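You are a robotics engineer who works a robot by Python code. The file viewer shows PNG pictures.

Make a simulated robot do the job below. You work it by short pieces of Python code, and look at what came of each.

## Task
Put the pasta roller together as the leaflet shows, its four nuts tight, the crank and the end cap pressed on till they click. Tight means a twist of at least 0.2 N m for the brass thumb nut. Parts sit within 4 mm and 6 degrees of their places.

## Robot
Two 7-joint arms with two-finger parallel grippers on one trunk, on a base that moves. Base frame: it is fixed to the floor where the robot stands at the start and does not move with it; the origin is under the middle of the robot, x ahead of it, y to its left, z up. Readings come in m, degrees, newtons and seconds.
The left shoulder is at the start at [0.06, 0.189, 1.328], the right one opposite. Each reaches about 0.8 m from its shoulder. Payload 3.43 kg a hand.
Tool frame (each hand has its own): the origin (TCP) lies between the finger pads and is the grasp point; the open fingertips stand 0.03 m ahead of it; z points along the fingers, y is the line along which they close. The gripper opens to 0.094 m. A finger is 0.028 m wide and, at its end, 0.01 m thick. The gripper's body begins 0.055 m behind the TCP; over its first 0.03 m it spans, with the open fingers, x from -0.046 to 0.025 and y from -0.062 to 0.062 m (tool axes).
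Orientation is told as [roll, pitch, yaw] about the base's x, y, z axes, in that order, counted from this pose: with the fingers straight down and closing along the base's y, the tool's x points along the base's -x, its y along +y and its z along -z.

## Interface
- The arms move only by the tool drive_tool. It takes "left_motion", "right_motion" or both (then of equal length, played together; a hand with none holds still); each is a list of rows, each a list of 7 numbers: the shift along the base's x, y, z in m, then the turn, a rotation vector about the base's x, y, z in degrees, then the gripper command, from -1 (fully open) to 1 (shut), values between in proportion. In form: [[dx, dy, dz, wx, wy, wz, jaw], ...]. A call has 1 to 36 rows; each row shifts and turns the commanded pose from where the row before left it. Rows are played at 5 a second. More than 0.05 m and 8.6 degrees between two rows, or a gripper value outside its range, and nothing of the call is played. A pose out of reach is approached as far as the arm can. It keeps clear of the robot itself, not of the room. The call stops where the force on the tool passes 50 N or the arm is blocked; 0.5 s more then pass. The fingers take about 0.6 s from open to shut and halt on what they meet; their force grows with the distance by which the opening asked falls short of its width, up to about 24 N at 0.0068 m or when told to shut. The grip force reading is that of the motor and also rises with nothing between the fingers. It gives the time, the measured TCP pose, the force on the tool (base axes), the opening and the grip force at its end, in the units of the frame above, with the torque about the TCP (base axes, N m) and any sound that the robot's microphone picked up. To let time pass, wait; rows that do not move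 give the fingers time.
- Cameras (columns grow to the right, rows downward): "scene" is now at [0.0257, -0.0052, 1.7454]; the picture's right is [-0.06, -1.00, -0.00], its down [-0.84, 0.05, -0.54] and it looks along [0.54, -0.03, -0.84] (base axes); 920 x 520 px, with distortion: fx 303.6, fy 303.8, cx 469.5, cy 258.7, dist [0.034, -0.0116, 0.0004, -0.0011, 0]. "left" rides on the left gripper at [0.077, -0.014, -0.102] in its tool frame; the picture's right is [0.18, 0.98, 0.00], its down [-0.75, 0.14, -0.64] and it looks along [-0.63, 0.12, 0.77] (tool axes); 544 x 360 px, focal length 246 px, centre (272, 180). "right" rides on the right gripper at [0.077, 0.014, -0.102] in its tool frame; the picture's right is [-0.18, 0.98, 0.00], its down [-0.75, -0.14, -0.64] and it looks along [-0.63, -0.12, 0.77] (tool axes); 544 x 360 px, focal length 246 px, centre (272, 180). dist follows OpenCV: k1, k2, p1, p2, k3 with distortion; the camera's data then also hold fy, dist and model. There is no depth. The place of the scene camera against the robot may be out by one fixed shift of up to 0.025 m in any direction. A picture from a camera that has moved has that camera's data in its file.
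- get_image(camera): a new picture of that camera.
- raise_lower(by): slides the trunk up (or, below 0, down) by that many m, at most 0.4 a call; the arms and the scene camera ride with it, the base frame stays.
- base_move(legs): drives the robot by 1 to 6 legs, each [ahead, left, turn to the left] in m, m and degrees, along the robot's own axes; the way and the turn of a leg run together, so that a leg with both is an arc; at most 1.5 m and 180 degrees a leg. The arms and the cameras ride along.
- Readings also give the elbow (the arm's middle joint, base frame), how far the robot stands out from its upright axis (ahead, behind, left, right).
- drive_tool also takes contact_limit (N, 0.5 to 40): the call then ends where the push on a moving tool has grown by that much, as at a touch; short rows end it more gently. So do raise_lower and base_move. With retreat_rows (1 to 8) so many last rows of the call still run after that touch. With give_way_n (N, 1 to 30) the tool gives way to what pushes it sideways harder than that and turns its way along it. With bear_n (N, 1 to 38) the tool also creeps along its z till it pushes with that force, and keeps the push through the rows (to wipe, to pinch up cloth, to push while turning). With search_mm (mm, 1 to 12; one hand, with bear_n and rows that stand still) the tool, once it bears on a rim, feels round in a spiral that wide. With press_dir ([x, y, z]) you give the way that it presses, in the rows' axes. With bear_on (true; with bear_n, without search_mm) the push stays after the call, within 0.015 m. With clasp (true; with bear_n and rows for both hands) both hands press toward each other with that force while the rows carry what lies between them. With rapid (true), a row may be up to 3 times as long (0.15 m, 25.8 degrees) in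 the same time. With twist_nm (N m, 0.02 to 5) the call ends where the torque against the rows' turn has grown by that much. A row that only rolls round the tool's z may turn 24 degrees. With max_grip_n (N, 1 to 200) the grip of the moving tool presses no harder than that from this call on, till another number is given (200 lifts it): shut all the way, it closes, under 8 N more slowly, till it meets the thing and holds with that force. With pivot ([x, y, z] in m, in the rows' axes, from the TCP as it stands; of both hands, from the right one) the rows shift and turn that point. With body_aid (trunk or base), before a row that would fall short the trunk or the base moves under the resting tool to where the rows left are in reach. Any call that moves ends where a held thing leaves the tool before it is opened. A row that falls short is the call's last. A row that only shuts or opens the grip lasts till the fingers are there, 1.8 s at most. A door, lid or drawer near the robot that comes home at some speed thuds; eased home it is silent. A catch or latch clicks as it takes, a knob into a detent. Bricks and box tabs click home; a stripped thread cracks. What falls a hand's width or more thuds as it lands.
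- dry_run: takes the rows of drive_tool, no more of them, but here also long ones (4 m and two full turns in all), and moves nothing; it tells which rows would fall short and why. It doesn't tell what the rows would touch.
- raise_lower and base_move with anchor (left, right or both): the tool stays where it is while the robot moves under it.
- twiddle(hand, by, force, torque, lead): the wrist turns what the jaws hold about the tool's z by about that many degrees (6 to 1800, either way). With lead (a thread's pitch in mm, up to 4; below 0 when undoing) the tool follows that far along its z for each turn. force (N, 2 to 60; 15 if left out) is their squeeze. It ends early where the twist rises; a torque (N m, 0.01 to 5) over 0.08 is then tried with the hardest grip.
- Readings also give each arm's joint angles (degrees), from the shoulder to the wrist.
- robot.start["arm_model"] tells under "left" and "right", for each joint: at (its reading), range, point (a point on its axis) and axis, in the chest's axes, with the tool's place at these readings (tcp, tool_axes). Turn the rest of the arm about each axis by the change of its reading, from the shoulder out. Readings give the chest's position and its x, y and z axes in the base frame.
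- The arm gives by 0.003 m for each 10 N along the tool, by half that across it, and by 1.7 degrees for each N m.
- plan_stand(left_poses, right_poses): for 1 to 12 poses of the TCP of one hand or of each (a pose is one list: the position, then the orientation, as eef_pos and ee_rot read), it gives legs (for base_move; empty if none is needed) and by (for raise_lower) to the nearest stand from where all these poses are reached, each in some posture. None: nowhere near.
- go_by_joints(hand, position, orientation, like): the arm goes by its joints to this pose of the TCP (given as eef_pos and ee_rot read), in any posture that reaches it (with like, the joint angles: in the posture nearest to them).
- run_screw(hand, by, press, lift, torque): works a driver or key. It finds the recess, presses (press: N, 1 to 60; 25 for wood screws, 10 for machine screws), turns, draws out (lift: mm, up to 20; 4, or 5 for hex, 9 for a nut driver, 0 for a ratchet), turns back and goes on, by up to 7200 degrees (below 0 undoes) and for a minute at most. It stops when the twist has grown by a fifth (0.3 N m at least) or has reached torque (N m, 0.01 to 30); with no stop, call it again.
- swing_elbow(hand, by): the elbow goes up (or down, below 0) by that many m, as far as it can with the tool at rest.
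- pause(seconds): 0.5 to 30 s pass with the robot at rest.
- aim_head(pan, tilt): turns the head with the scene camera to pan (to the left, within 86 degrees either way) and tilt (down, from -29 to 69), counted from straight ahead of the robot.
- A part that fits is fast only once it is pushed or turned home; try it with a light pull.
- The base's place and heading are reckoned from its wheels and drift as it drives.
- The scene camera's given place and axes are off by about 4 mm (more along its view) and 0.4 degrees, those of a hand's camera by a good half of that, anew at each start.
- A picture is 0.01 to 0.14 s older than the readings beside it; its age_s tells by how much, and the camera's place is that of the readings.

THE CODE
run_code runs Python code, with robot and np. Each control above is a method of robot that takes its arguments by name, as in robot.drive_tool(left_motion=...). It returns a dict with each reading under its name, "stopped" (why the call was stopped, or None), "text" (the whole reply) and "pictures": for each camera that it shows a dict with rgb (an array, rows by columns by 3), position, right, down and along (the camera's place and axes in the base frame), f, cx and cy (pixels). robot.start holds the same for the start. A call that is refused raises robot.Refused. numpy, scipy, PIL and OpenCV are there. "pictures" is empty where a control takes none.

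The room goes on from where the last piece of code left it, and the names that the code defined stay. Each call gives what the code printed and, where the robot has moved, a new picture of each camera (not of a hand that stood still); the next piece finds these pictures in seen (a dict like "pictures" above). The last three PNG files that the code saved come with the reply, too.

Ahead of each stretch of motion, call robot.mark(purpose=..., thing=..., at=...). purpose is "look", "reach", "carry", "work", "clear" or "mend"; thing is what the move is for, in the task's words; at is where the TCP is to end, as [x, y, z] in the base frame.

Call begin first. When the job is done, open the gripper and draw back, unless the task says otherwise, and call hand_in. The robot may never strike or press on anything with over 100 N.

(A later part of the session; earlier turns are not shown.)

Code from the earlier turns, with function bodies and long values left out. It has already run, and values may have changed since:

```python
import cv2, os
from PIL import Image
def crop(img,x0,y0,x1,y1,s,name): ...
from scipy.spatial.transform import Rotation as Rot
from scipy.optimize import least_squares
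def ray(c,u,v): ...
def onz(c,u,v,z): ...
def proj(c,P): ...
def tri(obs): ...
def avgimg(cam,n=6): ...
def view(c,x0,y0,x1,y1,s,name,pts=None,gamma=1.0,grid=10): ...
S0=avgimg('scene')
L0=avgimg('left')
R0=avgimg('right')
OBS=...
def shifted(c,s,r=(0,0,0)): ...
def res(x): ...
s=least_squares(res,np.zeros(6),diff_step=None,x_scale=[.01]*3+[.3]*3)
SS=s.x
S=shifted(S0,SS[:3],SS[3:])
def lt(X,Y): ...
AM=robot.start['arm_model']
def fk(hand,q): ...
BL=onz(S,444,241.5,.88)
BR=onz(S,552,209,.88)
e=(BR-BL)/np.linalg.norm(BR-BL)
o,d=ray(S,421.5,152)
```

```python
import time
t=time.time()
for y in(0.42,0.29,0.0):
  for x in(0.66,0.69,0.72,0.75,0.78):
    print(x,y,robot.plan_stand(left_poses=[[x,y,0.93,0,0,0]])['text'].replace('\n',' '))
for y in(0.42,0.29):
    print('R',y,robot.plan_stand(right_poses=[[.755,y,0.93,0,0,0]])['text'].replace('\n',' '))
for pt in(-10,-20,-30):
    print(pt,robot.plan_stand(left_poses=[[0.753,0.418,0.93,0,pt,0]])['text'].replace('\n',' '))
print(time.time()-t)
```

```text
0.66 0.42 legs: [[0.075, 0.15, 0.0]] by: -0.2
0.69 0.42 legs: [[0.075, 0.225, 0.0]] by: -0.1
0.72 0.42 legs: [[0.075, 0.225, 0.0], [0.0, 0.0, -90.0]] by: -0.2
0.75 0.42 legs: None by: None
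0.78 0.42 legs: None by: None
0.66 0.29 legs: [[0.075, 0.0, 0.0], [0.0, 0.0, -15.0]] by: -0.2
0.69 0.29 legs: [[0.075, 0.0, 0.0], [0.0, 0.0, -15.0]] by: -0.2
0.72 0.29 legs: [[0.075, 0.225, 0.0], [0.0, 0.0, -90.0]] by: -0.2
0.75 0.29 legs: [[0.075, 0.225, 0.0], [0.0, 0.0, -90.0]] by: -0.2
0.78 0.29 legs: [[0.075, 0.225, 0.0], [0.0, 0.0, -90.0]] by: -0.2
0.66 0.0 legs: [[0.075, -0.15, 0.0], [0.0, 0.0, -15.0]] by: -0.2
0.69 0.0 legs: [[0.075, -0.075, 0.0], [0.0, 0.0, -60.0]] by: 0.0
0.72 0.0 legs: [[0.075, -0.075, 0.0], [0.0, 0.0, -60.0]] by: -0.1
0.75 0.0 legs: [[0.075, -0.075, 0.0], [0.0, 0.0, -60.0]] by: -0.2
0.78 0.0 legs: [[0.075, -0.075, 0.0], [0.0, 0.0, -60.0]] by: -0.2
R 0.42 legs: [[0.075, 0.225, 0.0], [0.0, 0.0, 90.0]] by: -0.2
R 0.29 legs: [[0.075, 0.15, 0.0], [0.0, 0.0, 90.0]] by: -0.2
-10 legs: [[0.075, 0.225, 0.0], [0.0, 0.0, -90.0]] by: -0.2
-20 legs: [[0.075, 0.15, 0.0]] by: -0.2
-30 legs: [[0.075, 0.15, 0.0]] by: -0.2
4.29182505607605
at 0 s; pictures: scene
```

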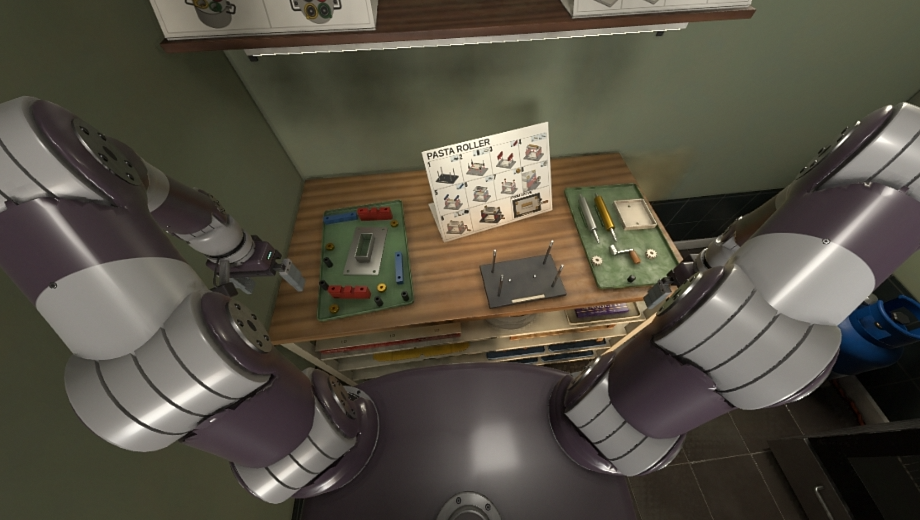

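```python
rods=[[0.533,-0.272,1.06,0,0,0],[0.45,-0.284,1.06,0,0,0]]
for ex in [[[0.756,0.294,0.93,0,0,-90]],[[0.723,0.229,0.92,0,0,0],[0.633,0.433,0.92,0,0,0]],[[0.756,0.294,0.93,10,0,-90]],[[0.756,0.294,0.93,-10,0,-90]],[[0.753,0.418,0.93,0,-20,-90]],[[0.753,0.418,0.93,0,20,-90]],[[0.753,0.418,0.93,-15,0,-90]],[[0.753,0.418,0.93,15,0,-90]]]:
    print(ex,robot.plan_stand(left_poses=rods+ex)['text'].replace('\n',' '))
for y in(0.05,0.1,0.15,0.2):
  for x in(0.74,0.77,0.80):
    print(x,y,robot.plan_stand(left_poses=[[x,y,0.93,0,0,0]])['text'].replace('\n',' '))
for y in(-0.3,-0.45,-0.58):
  for x in(0.70,0.74,0.78,0.82):
    print('R',x,y,robot.plan_stand(right_poses=[[x,y,0.93,0,0,0]])['text'].replace('\n',' '))
```

```text
[[0.756, 0.294, 0.93, 0, 0, -90]] legs: [[0.075, 0.15, 0.0], [0.0, 0.0, -90.0]] by: -0.1
[[0.723, 0.229, 0.92, 0, 0, 0], [0.633, 0.433, 0.92, 0, 0, 0]] legs: [[0.075, 0.225, 0.0], [0.0, 0.0, -90.0]] by: -0.1
[[0.756, 0.294, 0.93, 10, 0, -90]] legs: [[0.075, 0.15, 0.0], [0.0, 0.0, -90.0]] by: -0.1
[[0.756, 0.294, 0.93, -10, 0, -90]] legs: None by: None
[[0.753, 0.418, 0.93, 0, -20, -90]] legs: None by: None
[[0.753, 0.418, 0.93, 0, 20, -90]] legs: [[0.075, 0.15, 0.0], [0.0, 0.0, -90.0]] by: -0.1
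[[0.753, 0.418, 0.93, -15, 0, -90]] legs: None by: None
[[0.753, 0.418, 0.93, 15, 0, -90]] legs: [[0.075, 0.15, 0.0], [0.0, 0.0, -90.0]] by: -0.1
0.74 0.05 legs: [[0.075, -0.075, 0.0], [0.0, 0.0, -60.0]] by: -0.2
0.77 0.05 legs: [[0.075, -0.075, 0.0], [0.0, 0.0, -60.0]] by: -0.2
0.8 0.05 legs: [[0.075, -0.075, 0.0], [0.0, 0.0, -60.0]] by: -0.1
0.74 0.1 legs: [[0.075, -0.075, 0.0], [0.0, 0.0, -60.0]] by: -0.2
0.77 0.1 legs: [[0.075, -0.075, 0.0], [0.0, 0.0, -60.0]] by: -0.2
0.8 0.1 legs: [[0.075, -0.075, 0.0], [0.0, 0.0, -60.0]] by: -0.1
0.74 0.15 legs: [[0.075, -0.075, 0.0], [0.0, 0.0, -60.0]] by: -0.2
0.77 0.15 legs: [[0.075, -0.075, 0.0], [0.0, 0.0, -60.0]] by: -0.2
0.8 0.15 legs: [[0.075, 0.15, 0.0], [0.0, 0.0, -90.0]] by: -0.1
0.74 0.2 legs: [[0.075, 0.225, 0.0], [0.0, 0.0, -90.0]] by: -0.2
0.77 0.2 legs: [[0.075, 0.225, 0.0], [0.0, 0.0, -90.0]] by: -0.2
0.8 0.2 legs: None by: None
R 0.7 -0.3 legs: [[0.075, -0.225, 0.0], [0.0, 0.0, 30.0]] by: -0.2
R 0.74 -0.3 legs: [[0.075, -0.225, 0.0], [0.0, 0.0, 60.0]] by: -0.2
R 0.78 -0.3 legs: [[0.15, -0.225, 0.0], [0.0, 0.0, 90.0]] by: -0.1
R 0.82 -0.3 legs: [[0.15, -0.3, 0.0], [0.0, 0.0, 90.0]] by: -0.2
R 0.7 -0.45 legs: [[0.075, -0.3, 0.0], [0.0, 0.0, 30.0]] by: -0.2
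R 0.74 -0.45 legs: [[0.075, -0.375, 0.0], [0.0, 0.0, 60.0]] by: -0.2
R 0.78 -0.45 legs: [[0.15, -0.375, 0.0], [0.0, 0.0, 90.0]] by: -0.1
R 0.82 -0.45 legs: [[0.15, -0.45, 0.0], [0.0, 0.0, 90.0]] by: -0.2
R 0.7 -0.58 legs: [[0.075, -0.375, 0.0], [0.0, 0.0, 30.0]] by: -0.2
R 0.74 -0.58 legs: [[0.075, -0.45, 0.0], [0.0, 0.0, 60.0]] by: -0.2
R 0.78 -0.58 legs: [[0.15, -0.525, 0.0], [0.0, 0.0, 90.0]] by: -0.1
R 0.82 -0.58 legs: [[0.15, -0.6, 0.0], [0.0, 0.0, 90.0]] by: -0.2
at 0 s; pictures: scene
```

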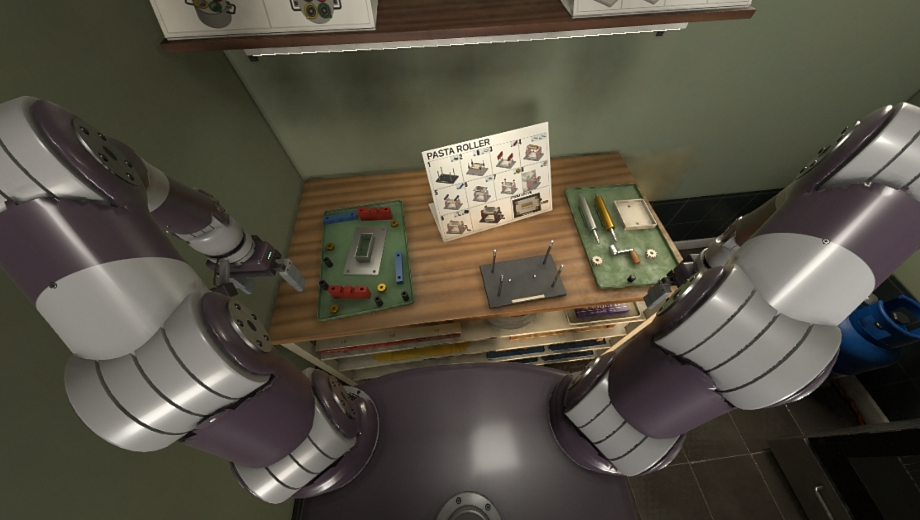

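```python
for P in [[0.027,0.315,0.93],[-0.05,0.30,0.93],[-0.1,0.32,0.93],[0.1,0.32,1.08]]:
    d=np.array(P)-robot.start['left_eef_pos']
    print(P,robot.dry_run(left_motion=[[*d,0,0,85,0]])['text'])
robot.mark(purpose='look',thing='room for the turn',at=list(robot.start['left_eef_pos']))
r=robot.aim_head(pan=-80,tilt=50)
print(r['text'])
```

```text
[0.027, 0.315, 0.93] every row is in reach
[-0.05, 0.3, 0.93] left hand would fall short: row 1 (row 1: joint 1 at its end (1 is at the shoulder); short by 0.017 m and 3.0 degrees; no clear posture reaches the last pose from here; it does with the base -0.1 m ahead and 0.0 to the left; it does with the tool turned by [-15.0, 1.0, 0.0] degrees about the base axes; with body_aid the robot looks for a place from which the rows are in reach)
[-0.1, 0.32, 0.93] left hand would fall short: row 1 (row 1: joint 1 at its end (1 is at the shoulder); short by 0.051 m and 9.0 degrees; no clear posture reaches the last pose from here; it does with the base -0.1 m ahead and 0.0 to the left; it does with the tool turned by [-10.0, 11.0, 0.0] degrees about the base axes; with body_aid the robot looks for a place from which the rows are in reach)
[0.1, 0.32, 1.08] left hand would fall short: row 1 (row 1: the arm would meet the robot's body; short by 0.024 m and 7.0 degrees; no clear posture reaches the last pose from here; it does with the base -0.1 m ahead and 0.0 to the left; it does with the tool turned by [-11.0, -10.0, 0.0] degrees about the base axes; with body_aid the robot looks for a place from which the rows are in reach)
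time_s: 1.9
left_eef_pos: [0.3537, 0.3926, 1.1721]
left_ee_rot: [0.0, 0.0, 0.0]
left_contact_force: [-0.1, -0.9, -0.5]
left_wrist_torque: [0.01, 0.0, -0.02]
left_finger_gap: 0.0939
left_gripper_force: 0.1
left_joint angles: [34.9, 16.6, 23.6, 104.9, -0.1, 35.0, -34.8]
left_elbow: [0.2021, 0.288, 1.5812]
right_eef_pos: [0.2866, -0.467, 1.1346]
right_ee_rot: [0.0, 0.1, 0.0]
right_contact_force: [0.8, -0.1, -0.1]
right_wrist_torque: [0.01, -0.02, -0.02]
right_finger_gap: 0.0942
right_gripper_force: 0.1
right_joint angles: [51.0, 22.5, 22.9, 106.1, -0.1, 28.6, -50.9]
right_elbow: [0.1841, -0.3426, 1.565]
trunk travel left (down, up): [-0.9, 0.09]
robot x, y, heading: [0.0041, -0.0019, 0.1]
stands out: [0.409, 0.23, 0.455, 0.529]
chest position: [0.0011, 0.0001, 1.3279]
chest axes: [[1.0, 0.0, -0.001], [0.0, 1.0, 0.0003], [0.001, -0.0003, 1.0]]
head pan, tilt: [-79.9, 49.9]
at 2 s; pictures: scene
```

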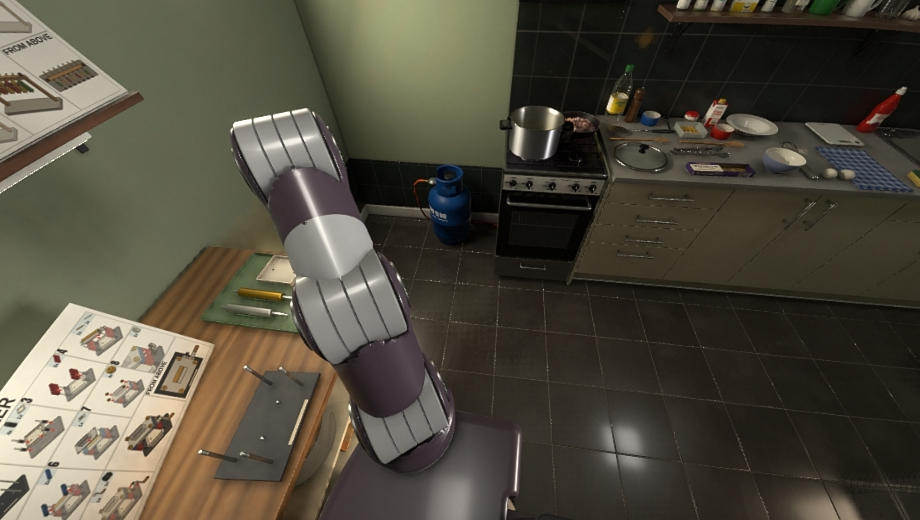

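```python
S1r=avgimg('scene',8)
S1=shifted(S1r,SS[:3],SS[3:])
LB=np.array([0.643,0.0526,0.88]);LR=np.array([0.772,-0.3502,0.88]);LT=np.array([0.795,0.1016,1.1305])
def rect(c,O,ex,ey,w,h,ppm):
    W=int(w*ppm);H=int(h*ppm)
    xs,ys=np.meshgrid(np.arange(W)/ppm,np.arange(H)/ppm)
    P=O+xs[...,None]*ex+ys[...,None]*ey
    uv=proj(c,P.reshape(-1,3)).reshape(H,W,2).astype(np.float32)
    return cv2.remap(c['rgb'],uv[...,0],uv[...,1],cv2.INTER_CUBIC)
ex=(LR-LB)/np.linalg.norm(LR-LB);ey=(LB-LT)/np.linalg.norm(LB-LT)
Image.fromarray(rect(S1,LT-.01*ex-.01*ey,ex,ey,.45,.33,3400)).save('a.png')
view(S1,180,340,560,520,4,'b.png',gamma=.6)
```

```text
at 2 s; pictures: a.png, b.png
```

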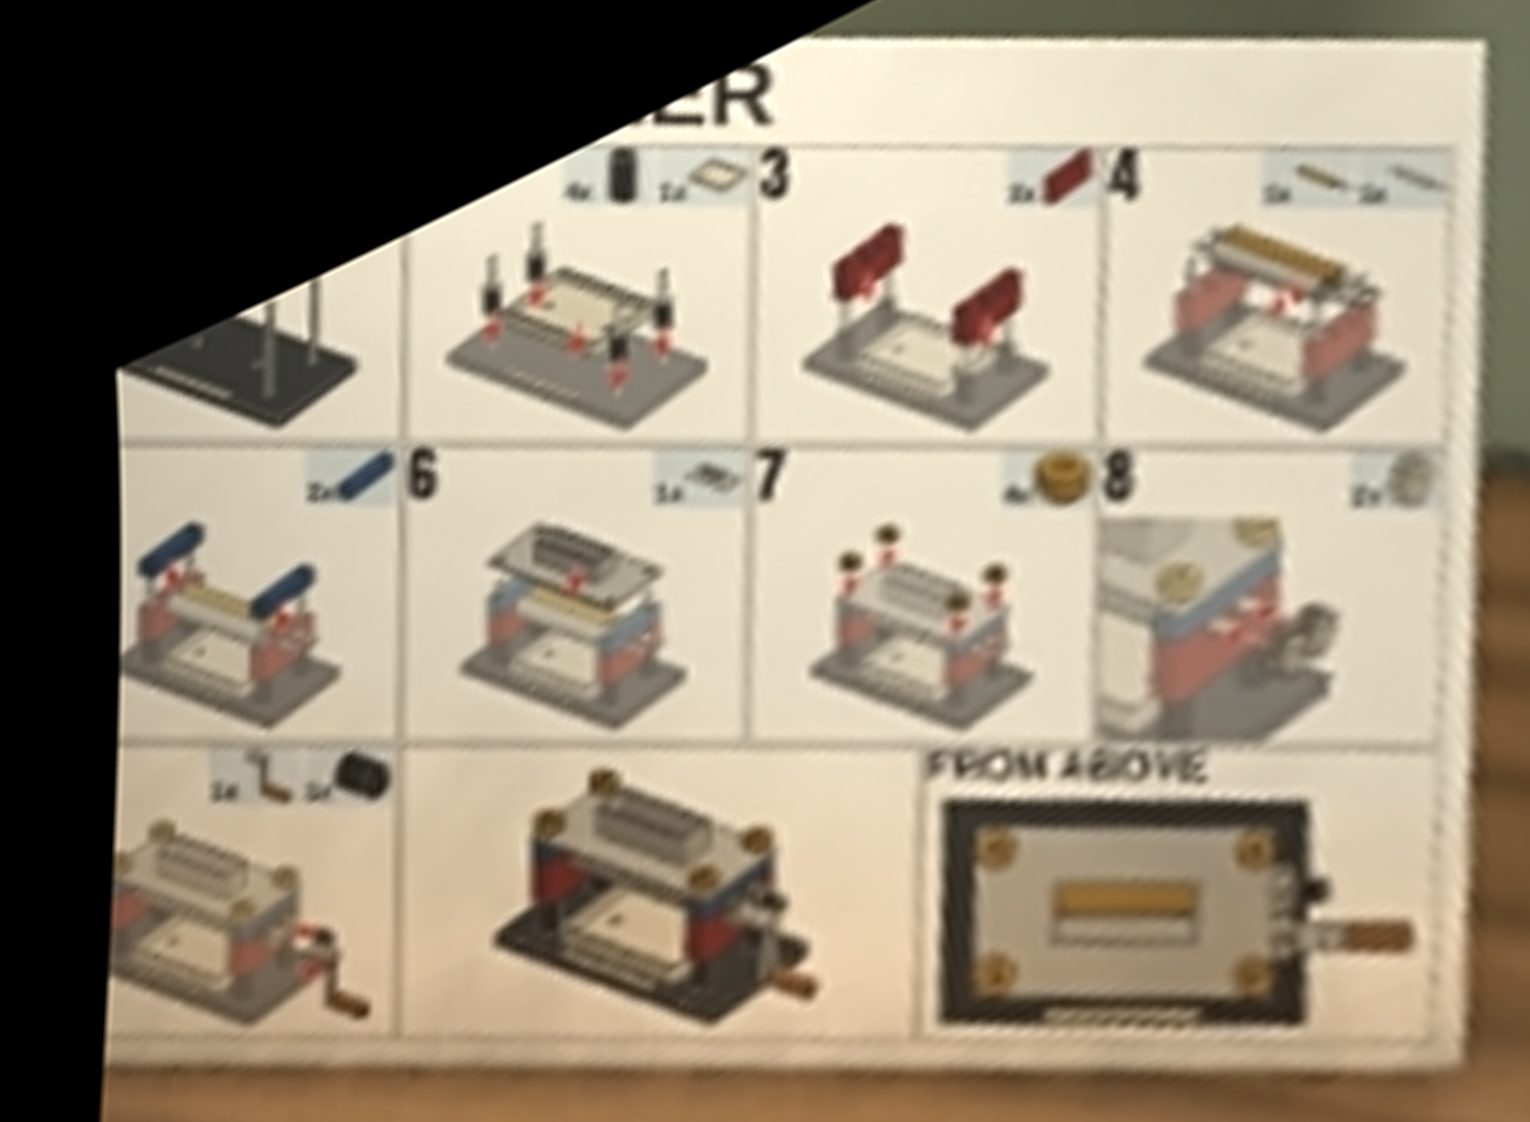

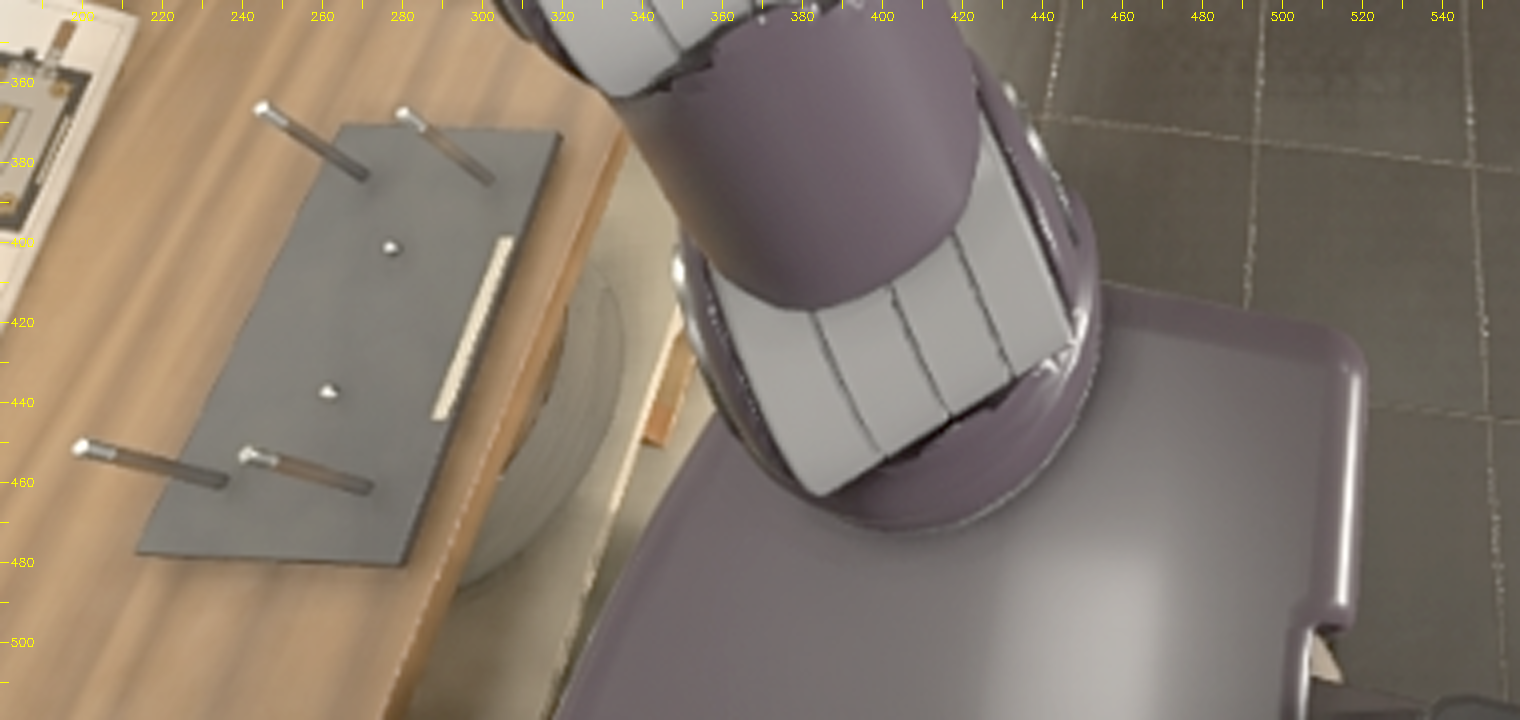

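```python
R00=np.diag([-1.,1.,-1.])
def Rt(rpy): return Rot.from_euler('xyz',rpy,degrees=True).as_matrix()@R00
def rpy(R): return Rot.from_matrix(R@R00).as_euler('xyz',degrees=True)
ST=dict(r)
JAW={'left':-1.0,'right':-1.0}
def upd(r):
    for k,v in r.items():
        if k not in('pictures',): ST[k]=v
    return r
def pose(h): return np.array(ST[h+'_eef_pos'],float),Rt(ST[h+'_ee_rot'])
def jaw_for(gap): return float(np.clip(1-2*gap/0.094,-1,1))
def brief(r,h='left'):
    print('stop:',r['stopped'],'| t',r.get('time_s'),'| pos',r[h+'_eef_pos'],'rot',r[h+'_ee_rot'],'F',r[h+'_contact_force'],'T',r[h+'_wrist_torque'],'gap',r[h+'_finger_gap'],'gf',r[h+'_gripper_force'],'q',r[h+'_joint angles'])
    known=('time_s','left_','right_','trunk travel','robot x','stands out','chest','head pan')
    for l in r['text'].split('\n'):
        if not l.startswith(known) and l.strip(): print('   >',l)
IMG={}
def snap(name,cam='left',n=4):
    c=avgimg(cam,n);c['tcp'],c['R']=pose(cam) if cam!='scene' else (None,None);c['gap']=ST.get(cam+'_finger_gap');c['cam']=cam
    IMG[name]=c;return c
robot.mark(purpose='reach',thing='dish (catch tray)',at=[0.573,-0.532,1.17])
r=upd(robot.base_move(legs=[[0,0,-70]]));brief(r);print(r['robot x, y, heading'],r['stands out'])
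c=snap('turn');view(c,0,0,544,240,2.8,'a.png',gamma=.7)
```

```text
stop: None | t 5.5 | pos [0.487, -0.2082, 1.1715] rot [0.1, 0.1, -71.1] F [0.3, 0.3, 0.4] T [0.0, 0.01, 0.01] gap 0.0939 gf 0.0 q [34.9, 16.6, 23.6, 104.9, -0.1, 34.9, -34.8]
[0.0004, -0.0019, -70.7] [0.409, 0.262, 0.455, 0.529]
at 5 s; pictures: scene, right, left, a.png
```

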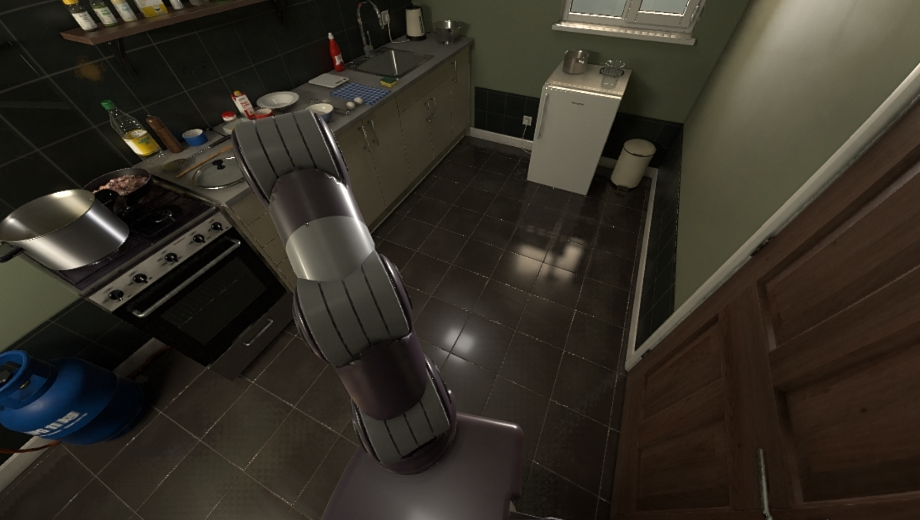

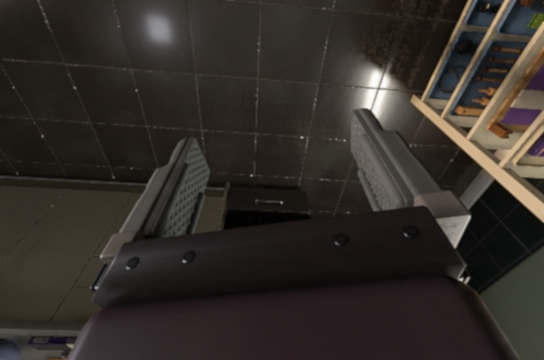

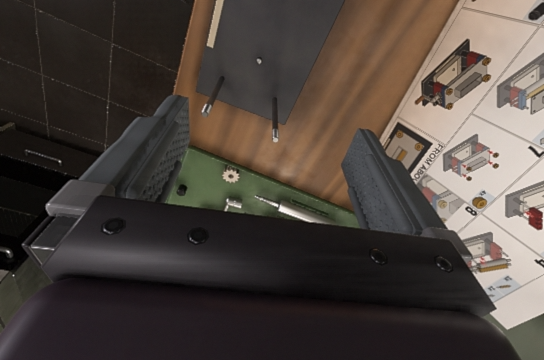

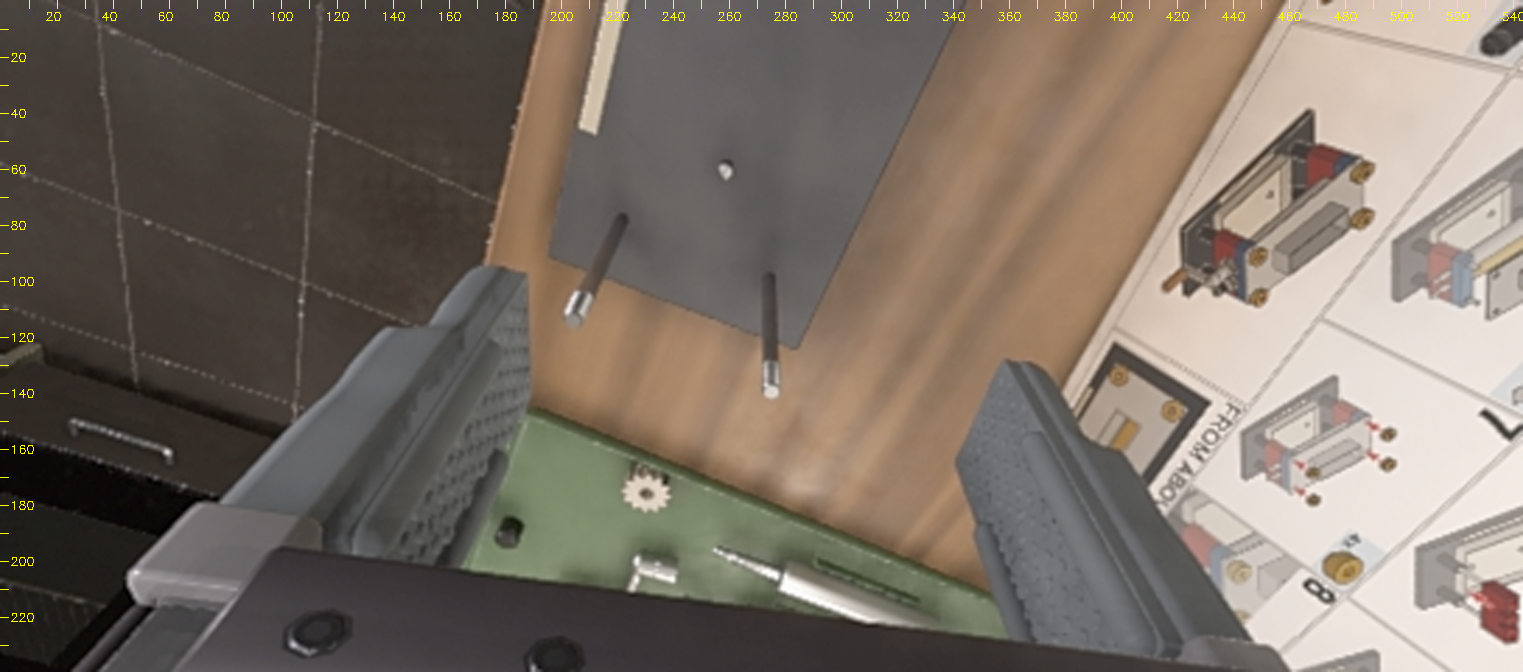

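```python
c=IMG['turn']
for n,P in dict(FRtop=[.4499,-.284,1.009],BRtop=[.5333,-.2721,1.009],FRb=[.4499,-.284,.887],BRb=[.5333,-.2721,.887],pinR=[.4838,-.2326,.895],cFR=[.4205,-.3207,.887],cBR=[.5692,-.3012,.887],g1=[.5359,-.4468,.89]).items(): print(n,proj(c,P))
view(c,180,30,310,150,8,'a.png',gamma=.7)
def body_leg(tx,ty):
    x,y,h=ST['robot x, y, heading'];a=np.radians(h);d=np.array([tx-x,ty-y])
    return [float(np.cos(a)*d[0]+np.sin(a)*d[1]),float(-np.sin(a)*d[0]+np.cos(a)*d[1]),0.]
leg=body_leg(0.082,-0.338);print(leg)
r=upd(robot.base_move(legs=[leg]));brief(r);print(r['robot x, y, heading'],r['stands out'])
r=upd(robot.aim_head(pan=55,tilt=55))
c=snap('R1');view(c,0,0,544,240,2.8,'b.png',gamma=.7)
```

```text
FRtop [211.9855 118.9504]
BRtop [279.4003 141.9466]
FRb [226.9034  83.2251]
BRb [277.6771 102.561 ]
pinR [261.9073  65.177 ]
cFR [200.6277  94.5126]
cBR [287.1195 126.6787]
g1 [234.9264 177.2665]
[0.34418147427252244, -0.03407172974172275, 0.0]
stop: None | t 8.3 | pos [0.572, -0.5489, 1.1717] rot [0.0, 0.3, -70.6] F [0.4, -0.5, 0.3] T [0.02, 0.02, -0.02] gap 0.0939 gf 0.0 q [34.9, 16.7, 23.6, 104.9, -0.1, 34.9, -34.8]
[0.0841, -0.3467, -70.7] [0.411, 0.252, 0.455, 0.529]
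at 11 s; pictures: scene, right, left, a.png, b.png
```

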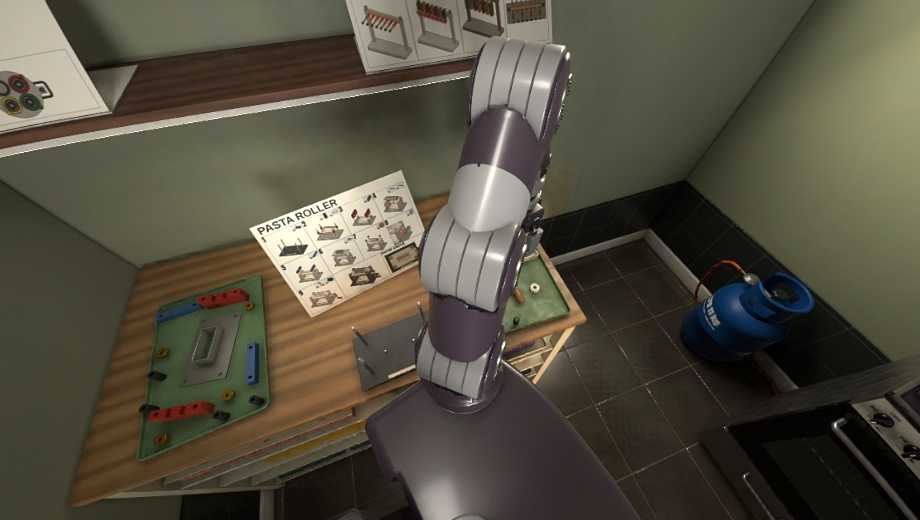

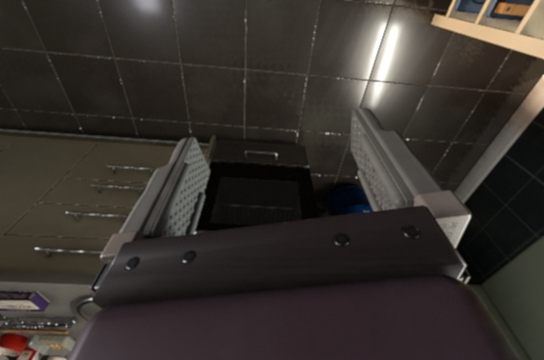

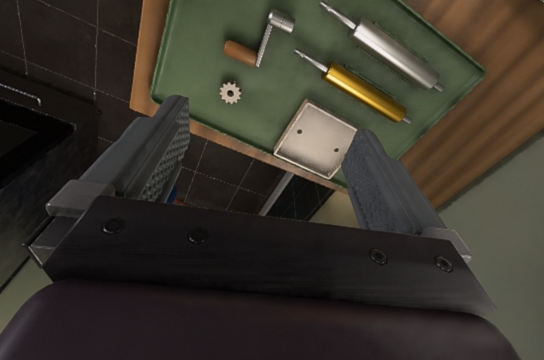

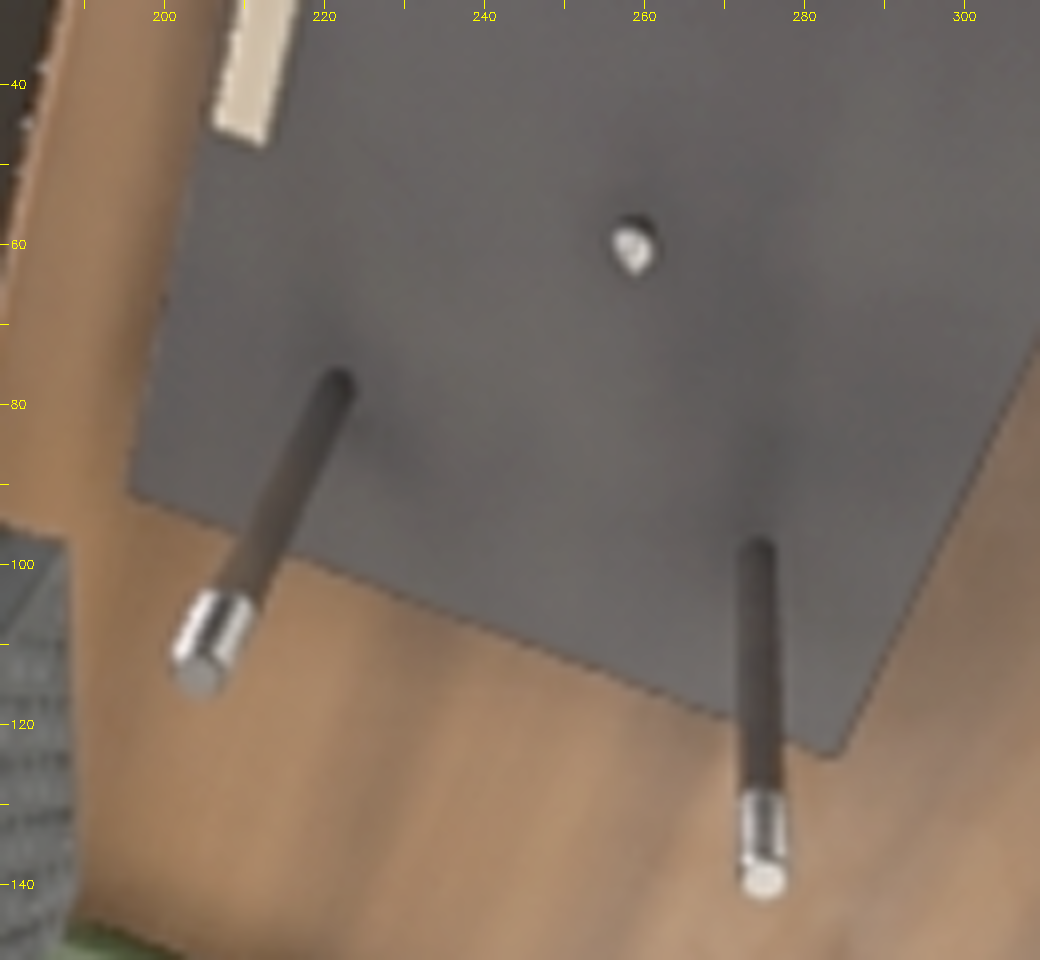

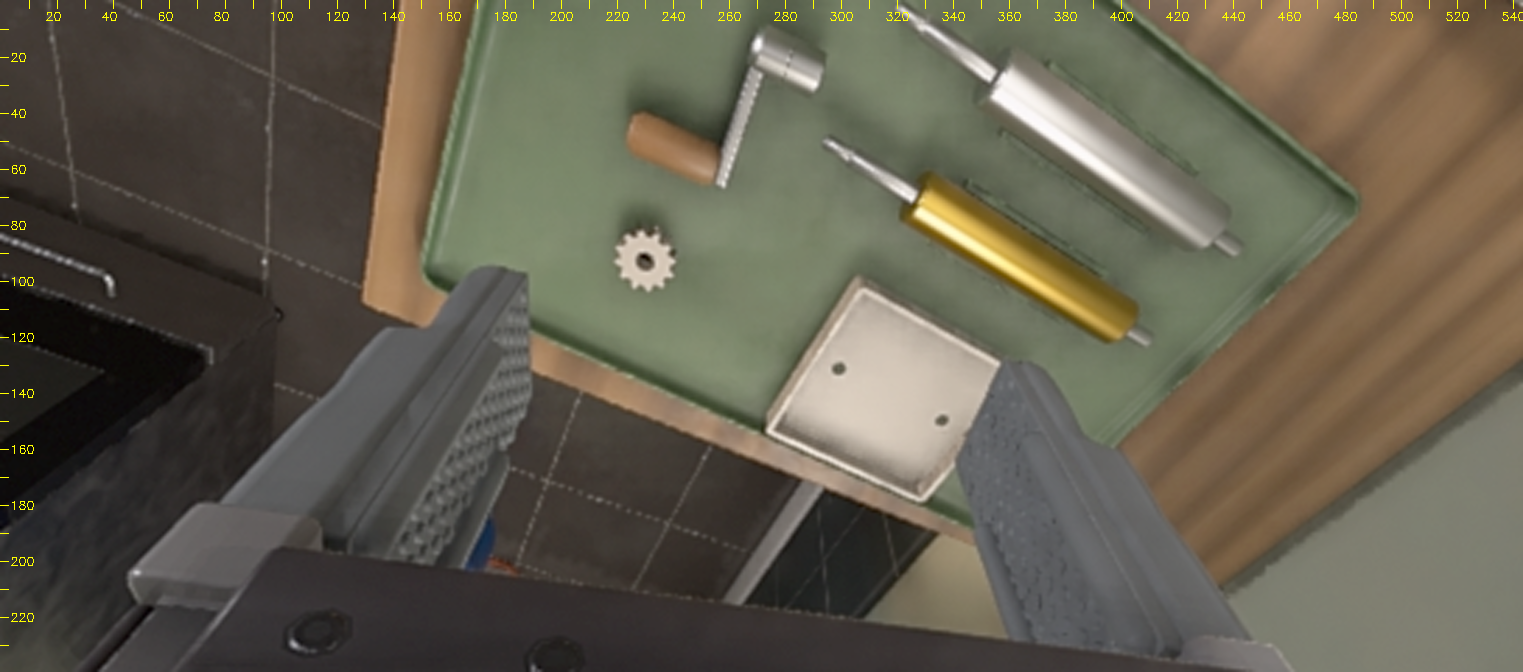

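```python
from scipy.spatial.transform import Slerp
from scipy.ndimage import gaussian_filter1d
def make_rows(h,wps,vmax=0.04,wmax=7.5,smooth=0.5,start=None,hold=0,ease=True):
    """wps: list of (pos, rpy or R or None, jaw or None). A rounded path through the waypoints."""
    p,R=start if start is not None else pose(h);j=JAW[h]
    Ps=[p];Rs=[R];Js=[j];T=[0.]
    for w in wps:
        P=np.array(w[0],float) if w[0] is not None else Ps[-1]
        Q=Rs[-1] if w[1] is None else (np.array(w[1]) if np.shape(w[1])==(3,3) else Rt(w[1]))
        J=Js[-1] if len(w)<3 or w[2] is None else w[2]
        v=w[3] if len(w)>3 else vmax
        ang=np.degrees(Rot.from_matrix(Q@Rs[-1].T).magnitude())
        T.append(T[-1]+max(np.linalg.norm(P-Ps[-1])/v,ang/wmax,0.3));Ps.append(P);Rs.append(Q);Js.append(J)
    T=np.array(T);Ps=np.array(Ps);sl=Slerp(T,Rot.from_matrix(Rs))
    pad=0.6 if (ease and T[-1]>2) else 0.
    n=max(1,int(np.ceil(T[-1]+2*pad-1e-6)));K=20
    t=np.clip(np.linspace(-pad,T[-1]+pad,n*K+1),0,T[-1])
    Pd=np.stack([np.interp(t,T,Ps[:,k]) for k in range(3)],1);Jd=np.interp(t,T,Js)
    q=sl(t).as_quat()
    for i in range(1,len(q)):
        if q[i]@q[i-1]<0:q[i]=-q[i]
    if smooth and pad:
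        Pd=gaussian_filter1d(Pd,smooth*K,axis=0,mode='nearest');q=gaussian_filter1d(q,smooth*K,axis=0,mode='nearest')
    Pk=Pd[::K].copy();Rk=Rot.from_quat(q[::K]).as_matrix();Jk=Jd[::K]
    Pk[0]=Ps[0];Pk[-1]=Ps[-1];Rk[0]=Rs[0];Rk[-1]=Rs[-1]
    rows=[[*map(float,Pk[i+1]-Pk[i]),*map(float,Rot.from_matrix(Rk[i+1]@Rk[i].T).as_rotvec(degrees=True)),float(np.clip(Jk[i+1],-1,1))] for i in range(n)]
    rows[-1][6]=float(Js[-1])
    return rows+[[0,0,0,0,0,0,float(Js[-1])]]*hold
def go(h,wps,check=True,vmax=0.04,wmax=7.5,smooth=0.5,hold=0,quiet=False,**kw):
    rows=make_rows(h,wps,vmax,wmax,smooth,hold=hold)
    assert len(rows)<=36,len(rows)
    if check:
        t=robot.dry_run(**{h+'_motion':rows})['text']
        if 'every row is in reach' not in t: raise RuntimeError(t)
    r=upd(robot.drive_tool(**{h+'_motion':rows},**kw));JAW[h]=rows[-1][6]
    if not quiet: brief(r,h)
    return r
c=IMG['R1']
view(c,265,90,365,185,10,'a.png',gamma=.9)
for uv in[(308.5,102),(274,154),(328,178),(299,131.3),(336,149.7)]: print(onz(c,*uv,.897),onz(c,*uv,.883))
robot.mark(purpose='reach',thing='dish (catch tray)',at=[0.715,-0.575,1.0])
r=go('left',[([0.715,-0.575,1.0],[0,0,0],jaw_for(0.03))])
c=snap('dish_h');view(c,100,0,444,220,4,'b.png',gamma=.8)
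```

```text
[ 0.6591 -0.5839  0.897 ] [ 0.6638 -0.5878  0.883 ]
[ 0.6612 -0.6954  0.897 ] [ 0.666  -0.7034  0.883 ]
[ 0.7821 -0.6913  0.897 ] [ 0.7914 -0.6992  0.883 ]
[ 0.6749 -0.6341  0.897 ] [ 0.6802 -0.6399  0.883 ]
[ 0.7535 -0.6317  0.897 ] [ 0.7617 -0.6374  0.883 ]
stop: None | t 14.5 | pos [0.7161, -0.5743, 1.0025] rot [0.1, -0.1, 0.1] F [-0.1, 0.3, 0.0] T [-0.03, -0.02, 0.0] gap 0.0303 gf 0.2 q [42.0, 61.2, 17.4, 63.9, -0.2, 37.4, 28.9]
   > left joints allow a turn about the tool's z of: [200.0, -140.0]
at 15 s; pictures: scene, left, a.png, b.png
```

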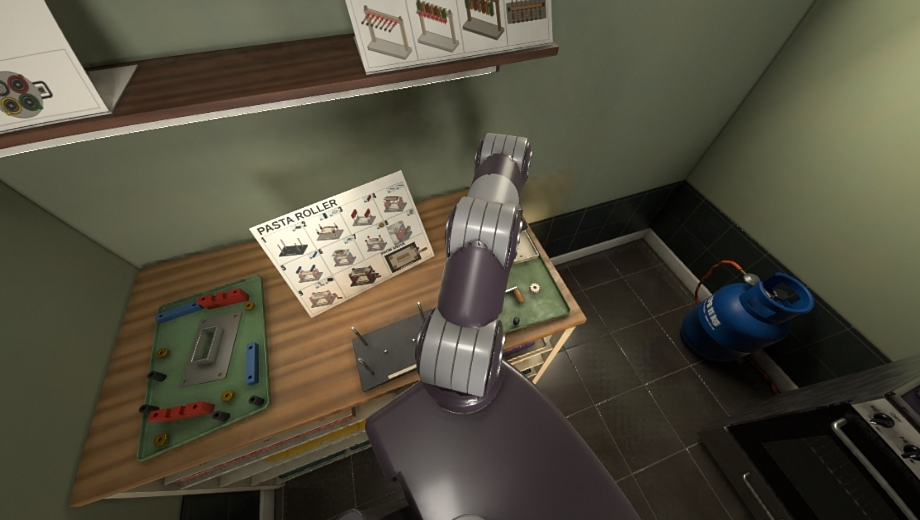

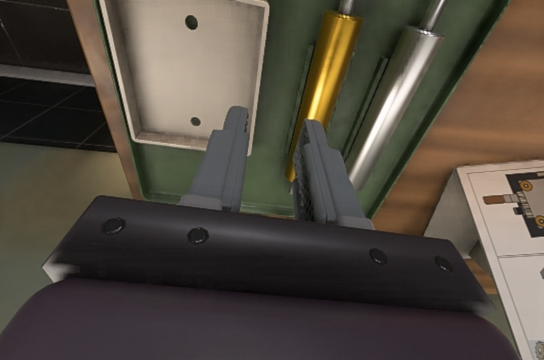

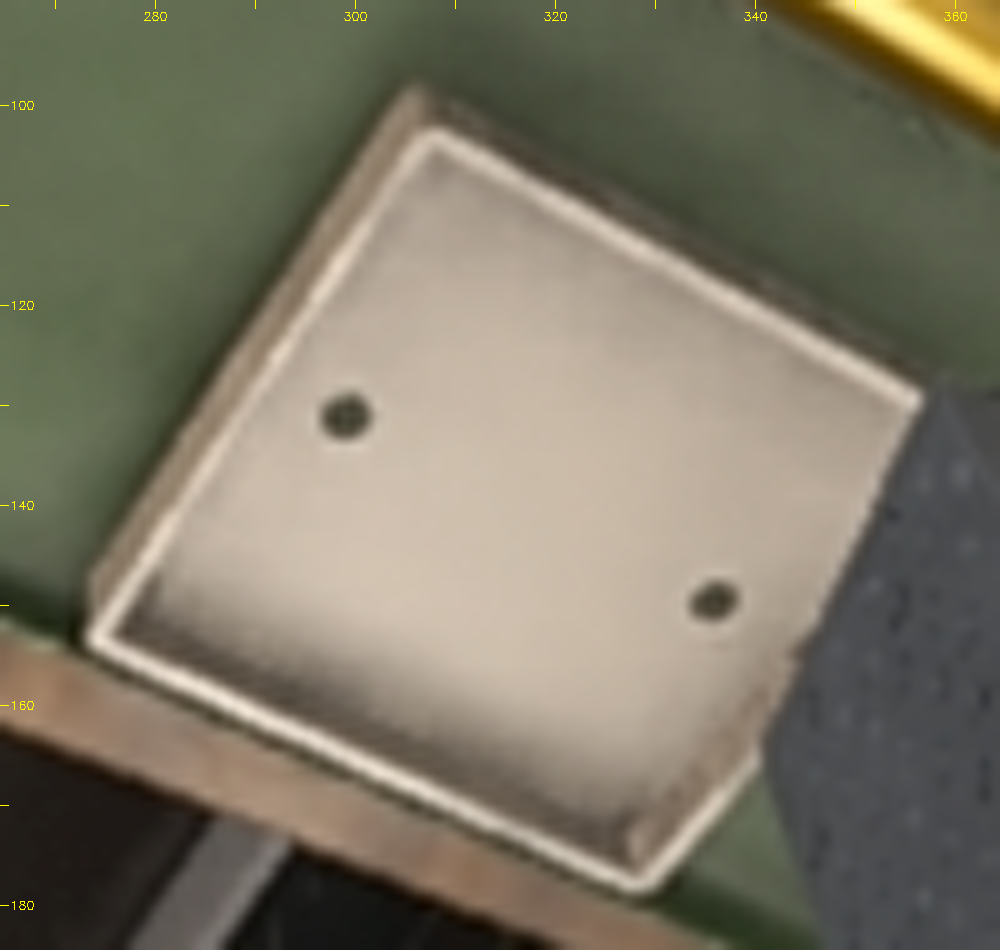

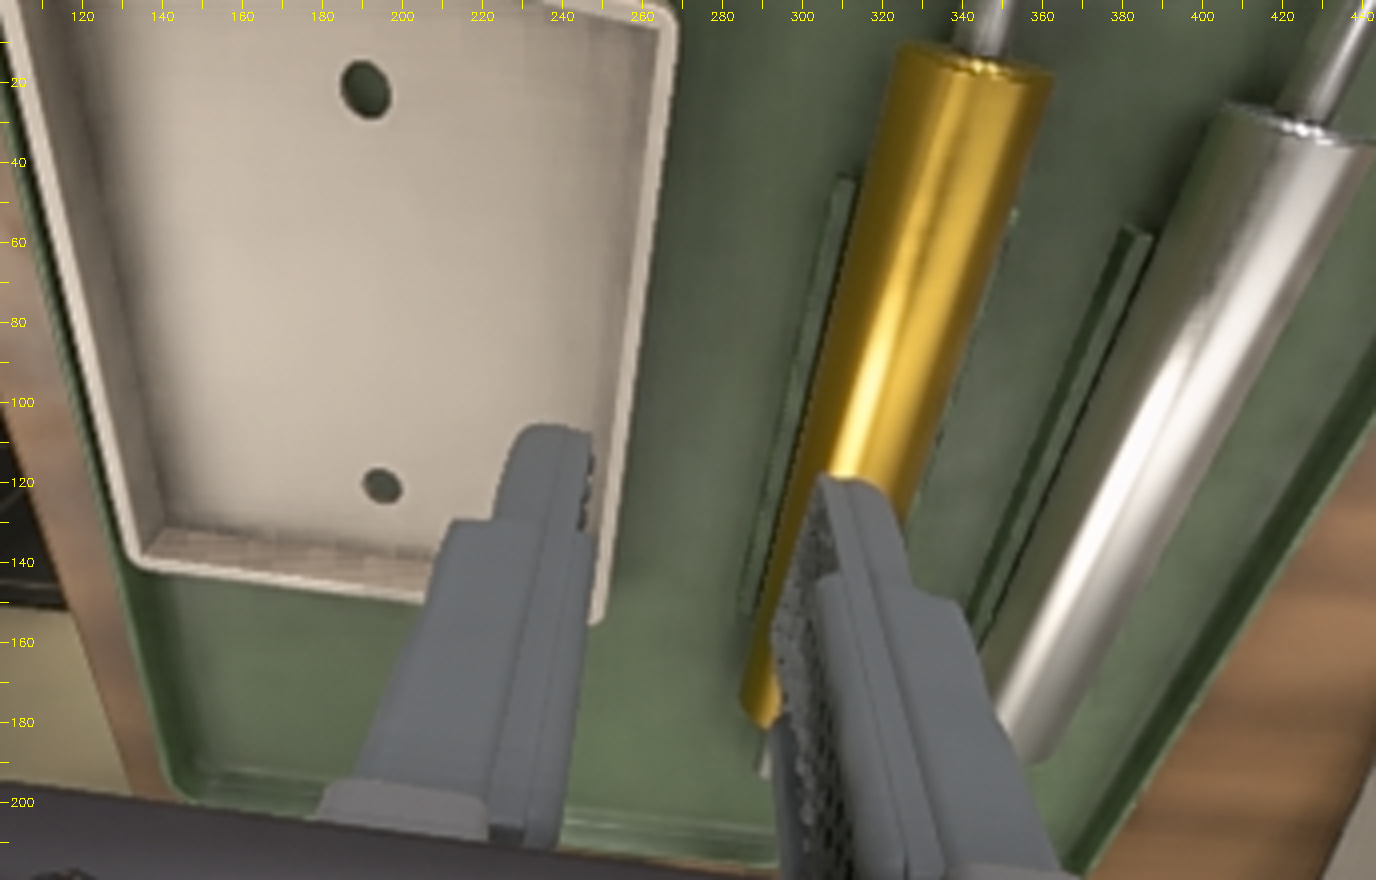

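```python
def blob(c,u,v,r,dark=True,ch=None):
    g=c['rgb'].astype(float);g=g.mean(2) if ch is None else g@np.array(ch,float)
    for it in range(3):
        K=6;R_=int(np.ceil(r*1.7))+1
        xs=np.arange(-R_*K,R_*K+1)/K
        X,Y=np.meshgrid(u+xs,v+xs)
        p=cv2.remap(g.astype(np.float32),X.astype(np.float32),Y.astype(np.float32),cv2.INTER_CUBIC,borderMode=cv2.BORDER_REPLICATE)
        if not dark:p=-p
        d=np.hypot(X-u,Y-v);lo=np.median(p[d<r*.5]);hi=np.median(p[(d>r*1.25)&(d<r*1.6)])
        m=((p<(lo+hi)/2)&(d<r*1.6)).astype(np.uint8)
        n,lab=cv2.connectedComponents(m);l=lab[R_*K,R_*K]
        if l==0: l=np.bincount(lab[(lab>0)&(d<r)]).argmax()
        m=lab==l;u,v=X[m].mean(),Y[m].mean()
    w=np.linalg.eigvalsh(np.cov(X[m],Y[m]))
    return round(u,2),round(v,2),np.round(4*np.sqrt(w),2)
def toolcam(c):
    R=c['R'];return dict(position=R.T@(c['position']-c['tcp']),right=R.T@c['right'],down=R.T@c['down'],along=R.T@c['along'],f=c['f'],cx=c['cx'],cy=c['cy'])
for k in('turn','R1','dish_h'): print(k,{a:np.round(b,4) for a,b in toolcam(IMG[k]).items()})
print(blob(IMG['R1'],299,131,2.5),blob(IMG['R1'],335.8,149.6,2.3),blob(IMG['dish_h'],191,21.7,6.5),blob(IMG['dish_h'],195,120.7,4.5))
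tc=toolcam(IMG['dish_h'])
for g in(.0939,.0303):
    print(g,proj(tc,[[.014,-g/2,.03],[.014,g/2,.03],[-.014,-g/2,.03],[-.014,g/2,.03]]).tolist())
view(IMG['dish_h'],210,95,345,190,10,'a.png',gamma=.8,pts=proj(tc,[[x,y*.01515,z] for x in(.014,-.014) for y in(-1,1) for z in(.03,.015,0)]))
view(IMG['R1'],140,85,390,200,6,'b.png',gamma=.7,pts=proj(tc,[[x,y*.047,z] for x in(.014,-.014) for y in(-1,1) for z in(.03,.015,0)]))
```

```text
turn {'position': array([ 0.0787, -0.0146, -0.1004]), 'right': array([0.1829, 0.9831, 0.0023]), 'down': array([-0.7536,  0.1417, -0.6419]), 'along': array([-0.6314,  0.1157,  0.7668]), 'f': np.float64(245.6), 'cx': np.float64(272.0), 'cy': np.float64(180.0)}
R1 {'position': array([ 0.0764, -0.0142, -0.1016]), 'right': array([0.182 , 0.9833, 0.    ]), 'down': array([-0.7535,  0.1394, -0.6425]), 'along': array([-0.6318,  0.117 ,  0.7662]), 'f': np.float64(245.6), 'cx': np.float64(272.0), 'cy': np.float64(180.0)}
dish_h {'position': array([ 0.0769, -0.0144, -0.1004]), 'right': array([ 0.1827,  0.9831, -0.0003]), 'down': array([-0.7549,  0.1402, -0.6406]), 'along': array([-0.6299,  0.1173,  0.7678]), 'f': np.float64(245.6), 'cx': np.float64(272.0), 'cy': np.float64(180.0)}
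(np.float64(299.13), np.float64(131.21), array([4.31, 4.94])) (np.float64(336.01), np.float64(149.69), array([3.59, 4.71])) (np.float64(190.98), np.float64(22.05), array([11.83, 15.29])) (np.float64(195.15), np.float64(121.13), array([ 8.17, 10.3 ]))
0.0939 [[193.30725490999933, 106.54291245863486], [353.57736482046187, 134.06461193727873], [194.16453562838046, 148.80147018534223], [337.1952113324909, 170.54426496533236]]
0.0303 [[250.41541143915796, 116.34956650443866], [302.06168685762134, 125.21830236574371], [244.84642177326785, 156.5058723640103], [290.95051535234654, 163.51438183425228]]
at 15 s; pictures: a.png, b.png
```

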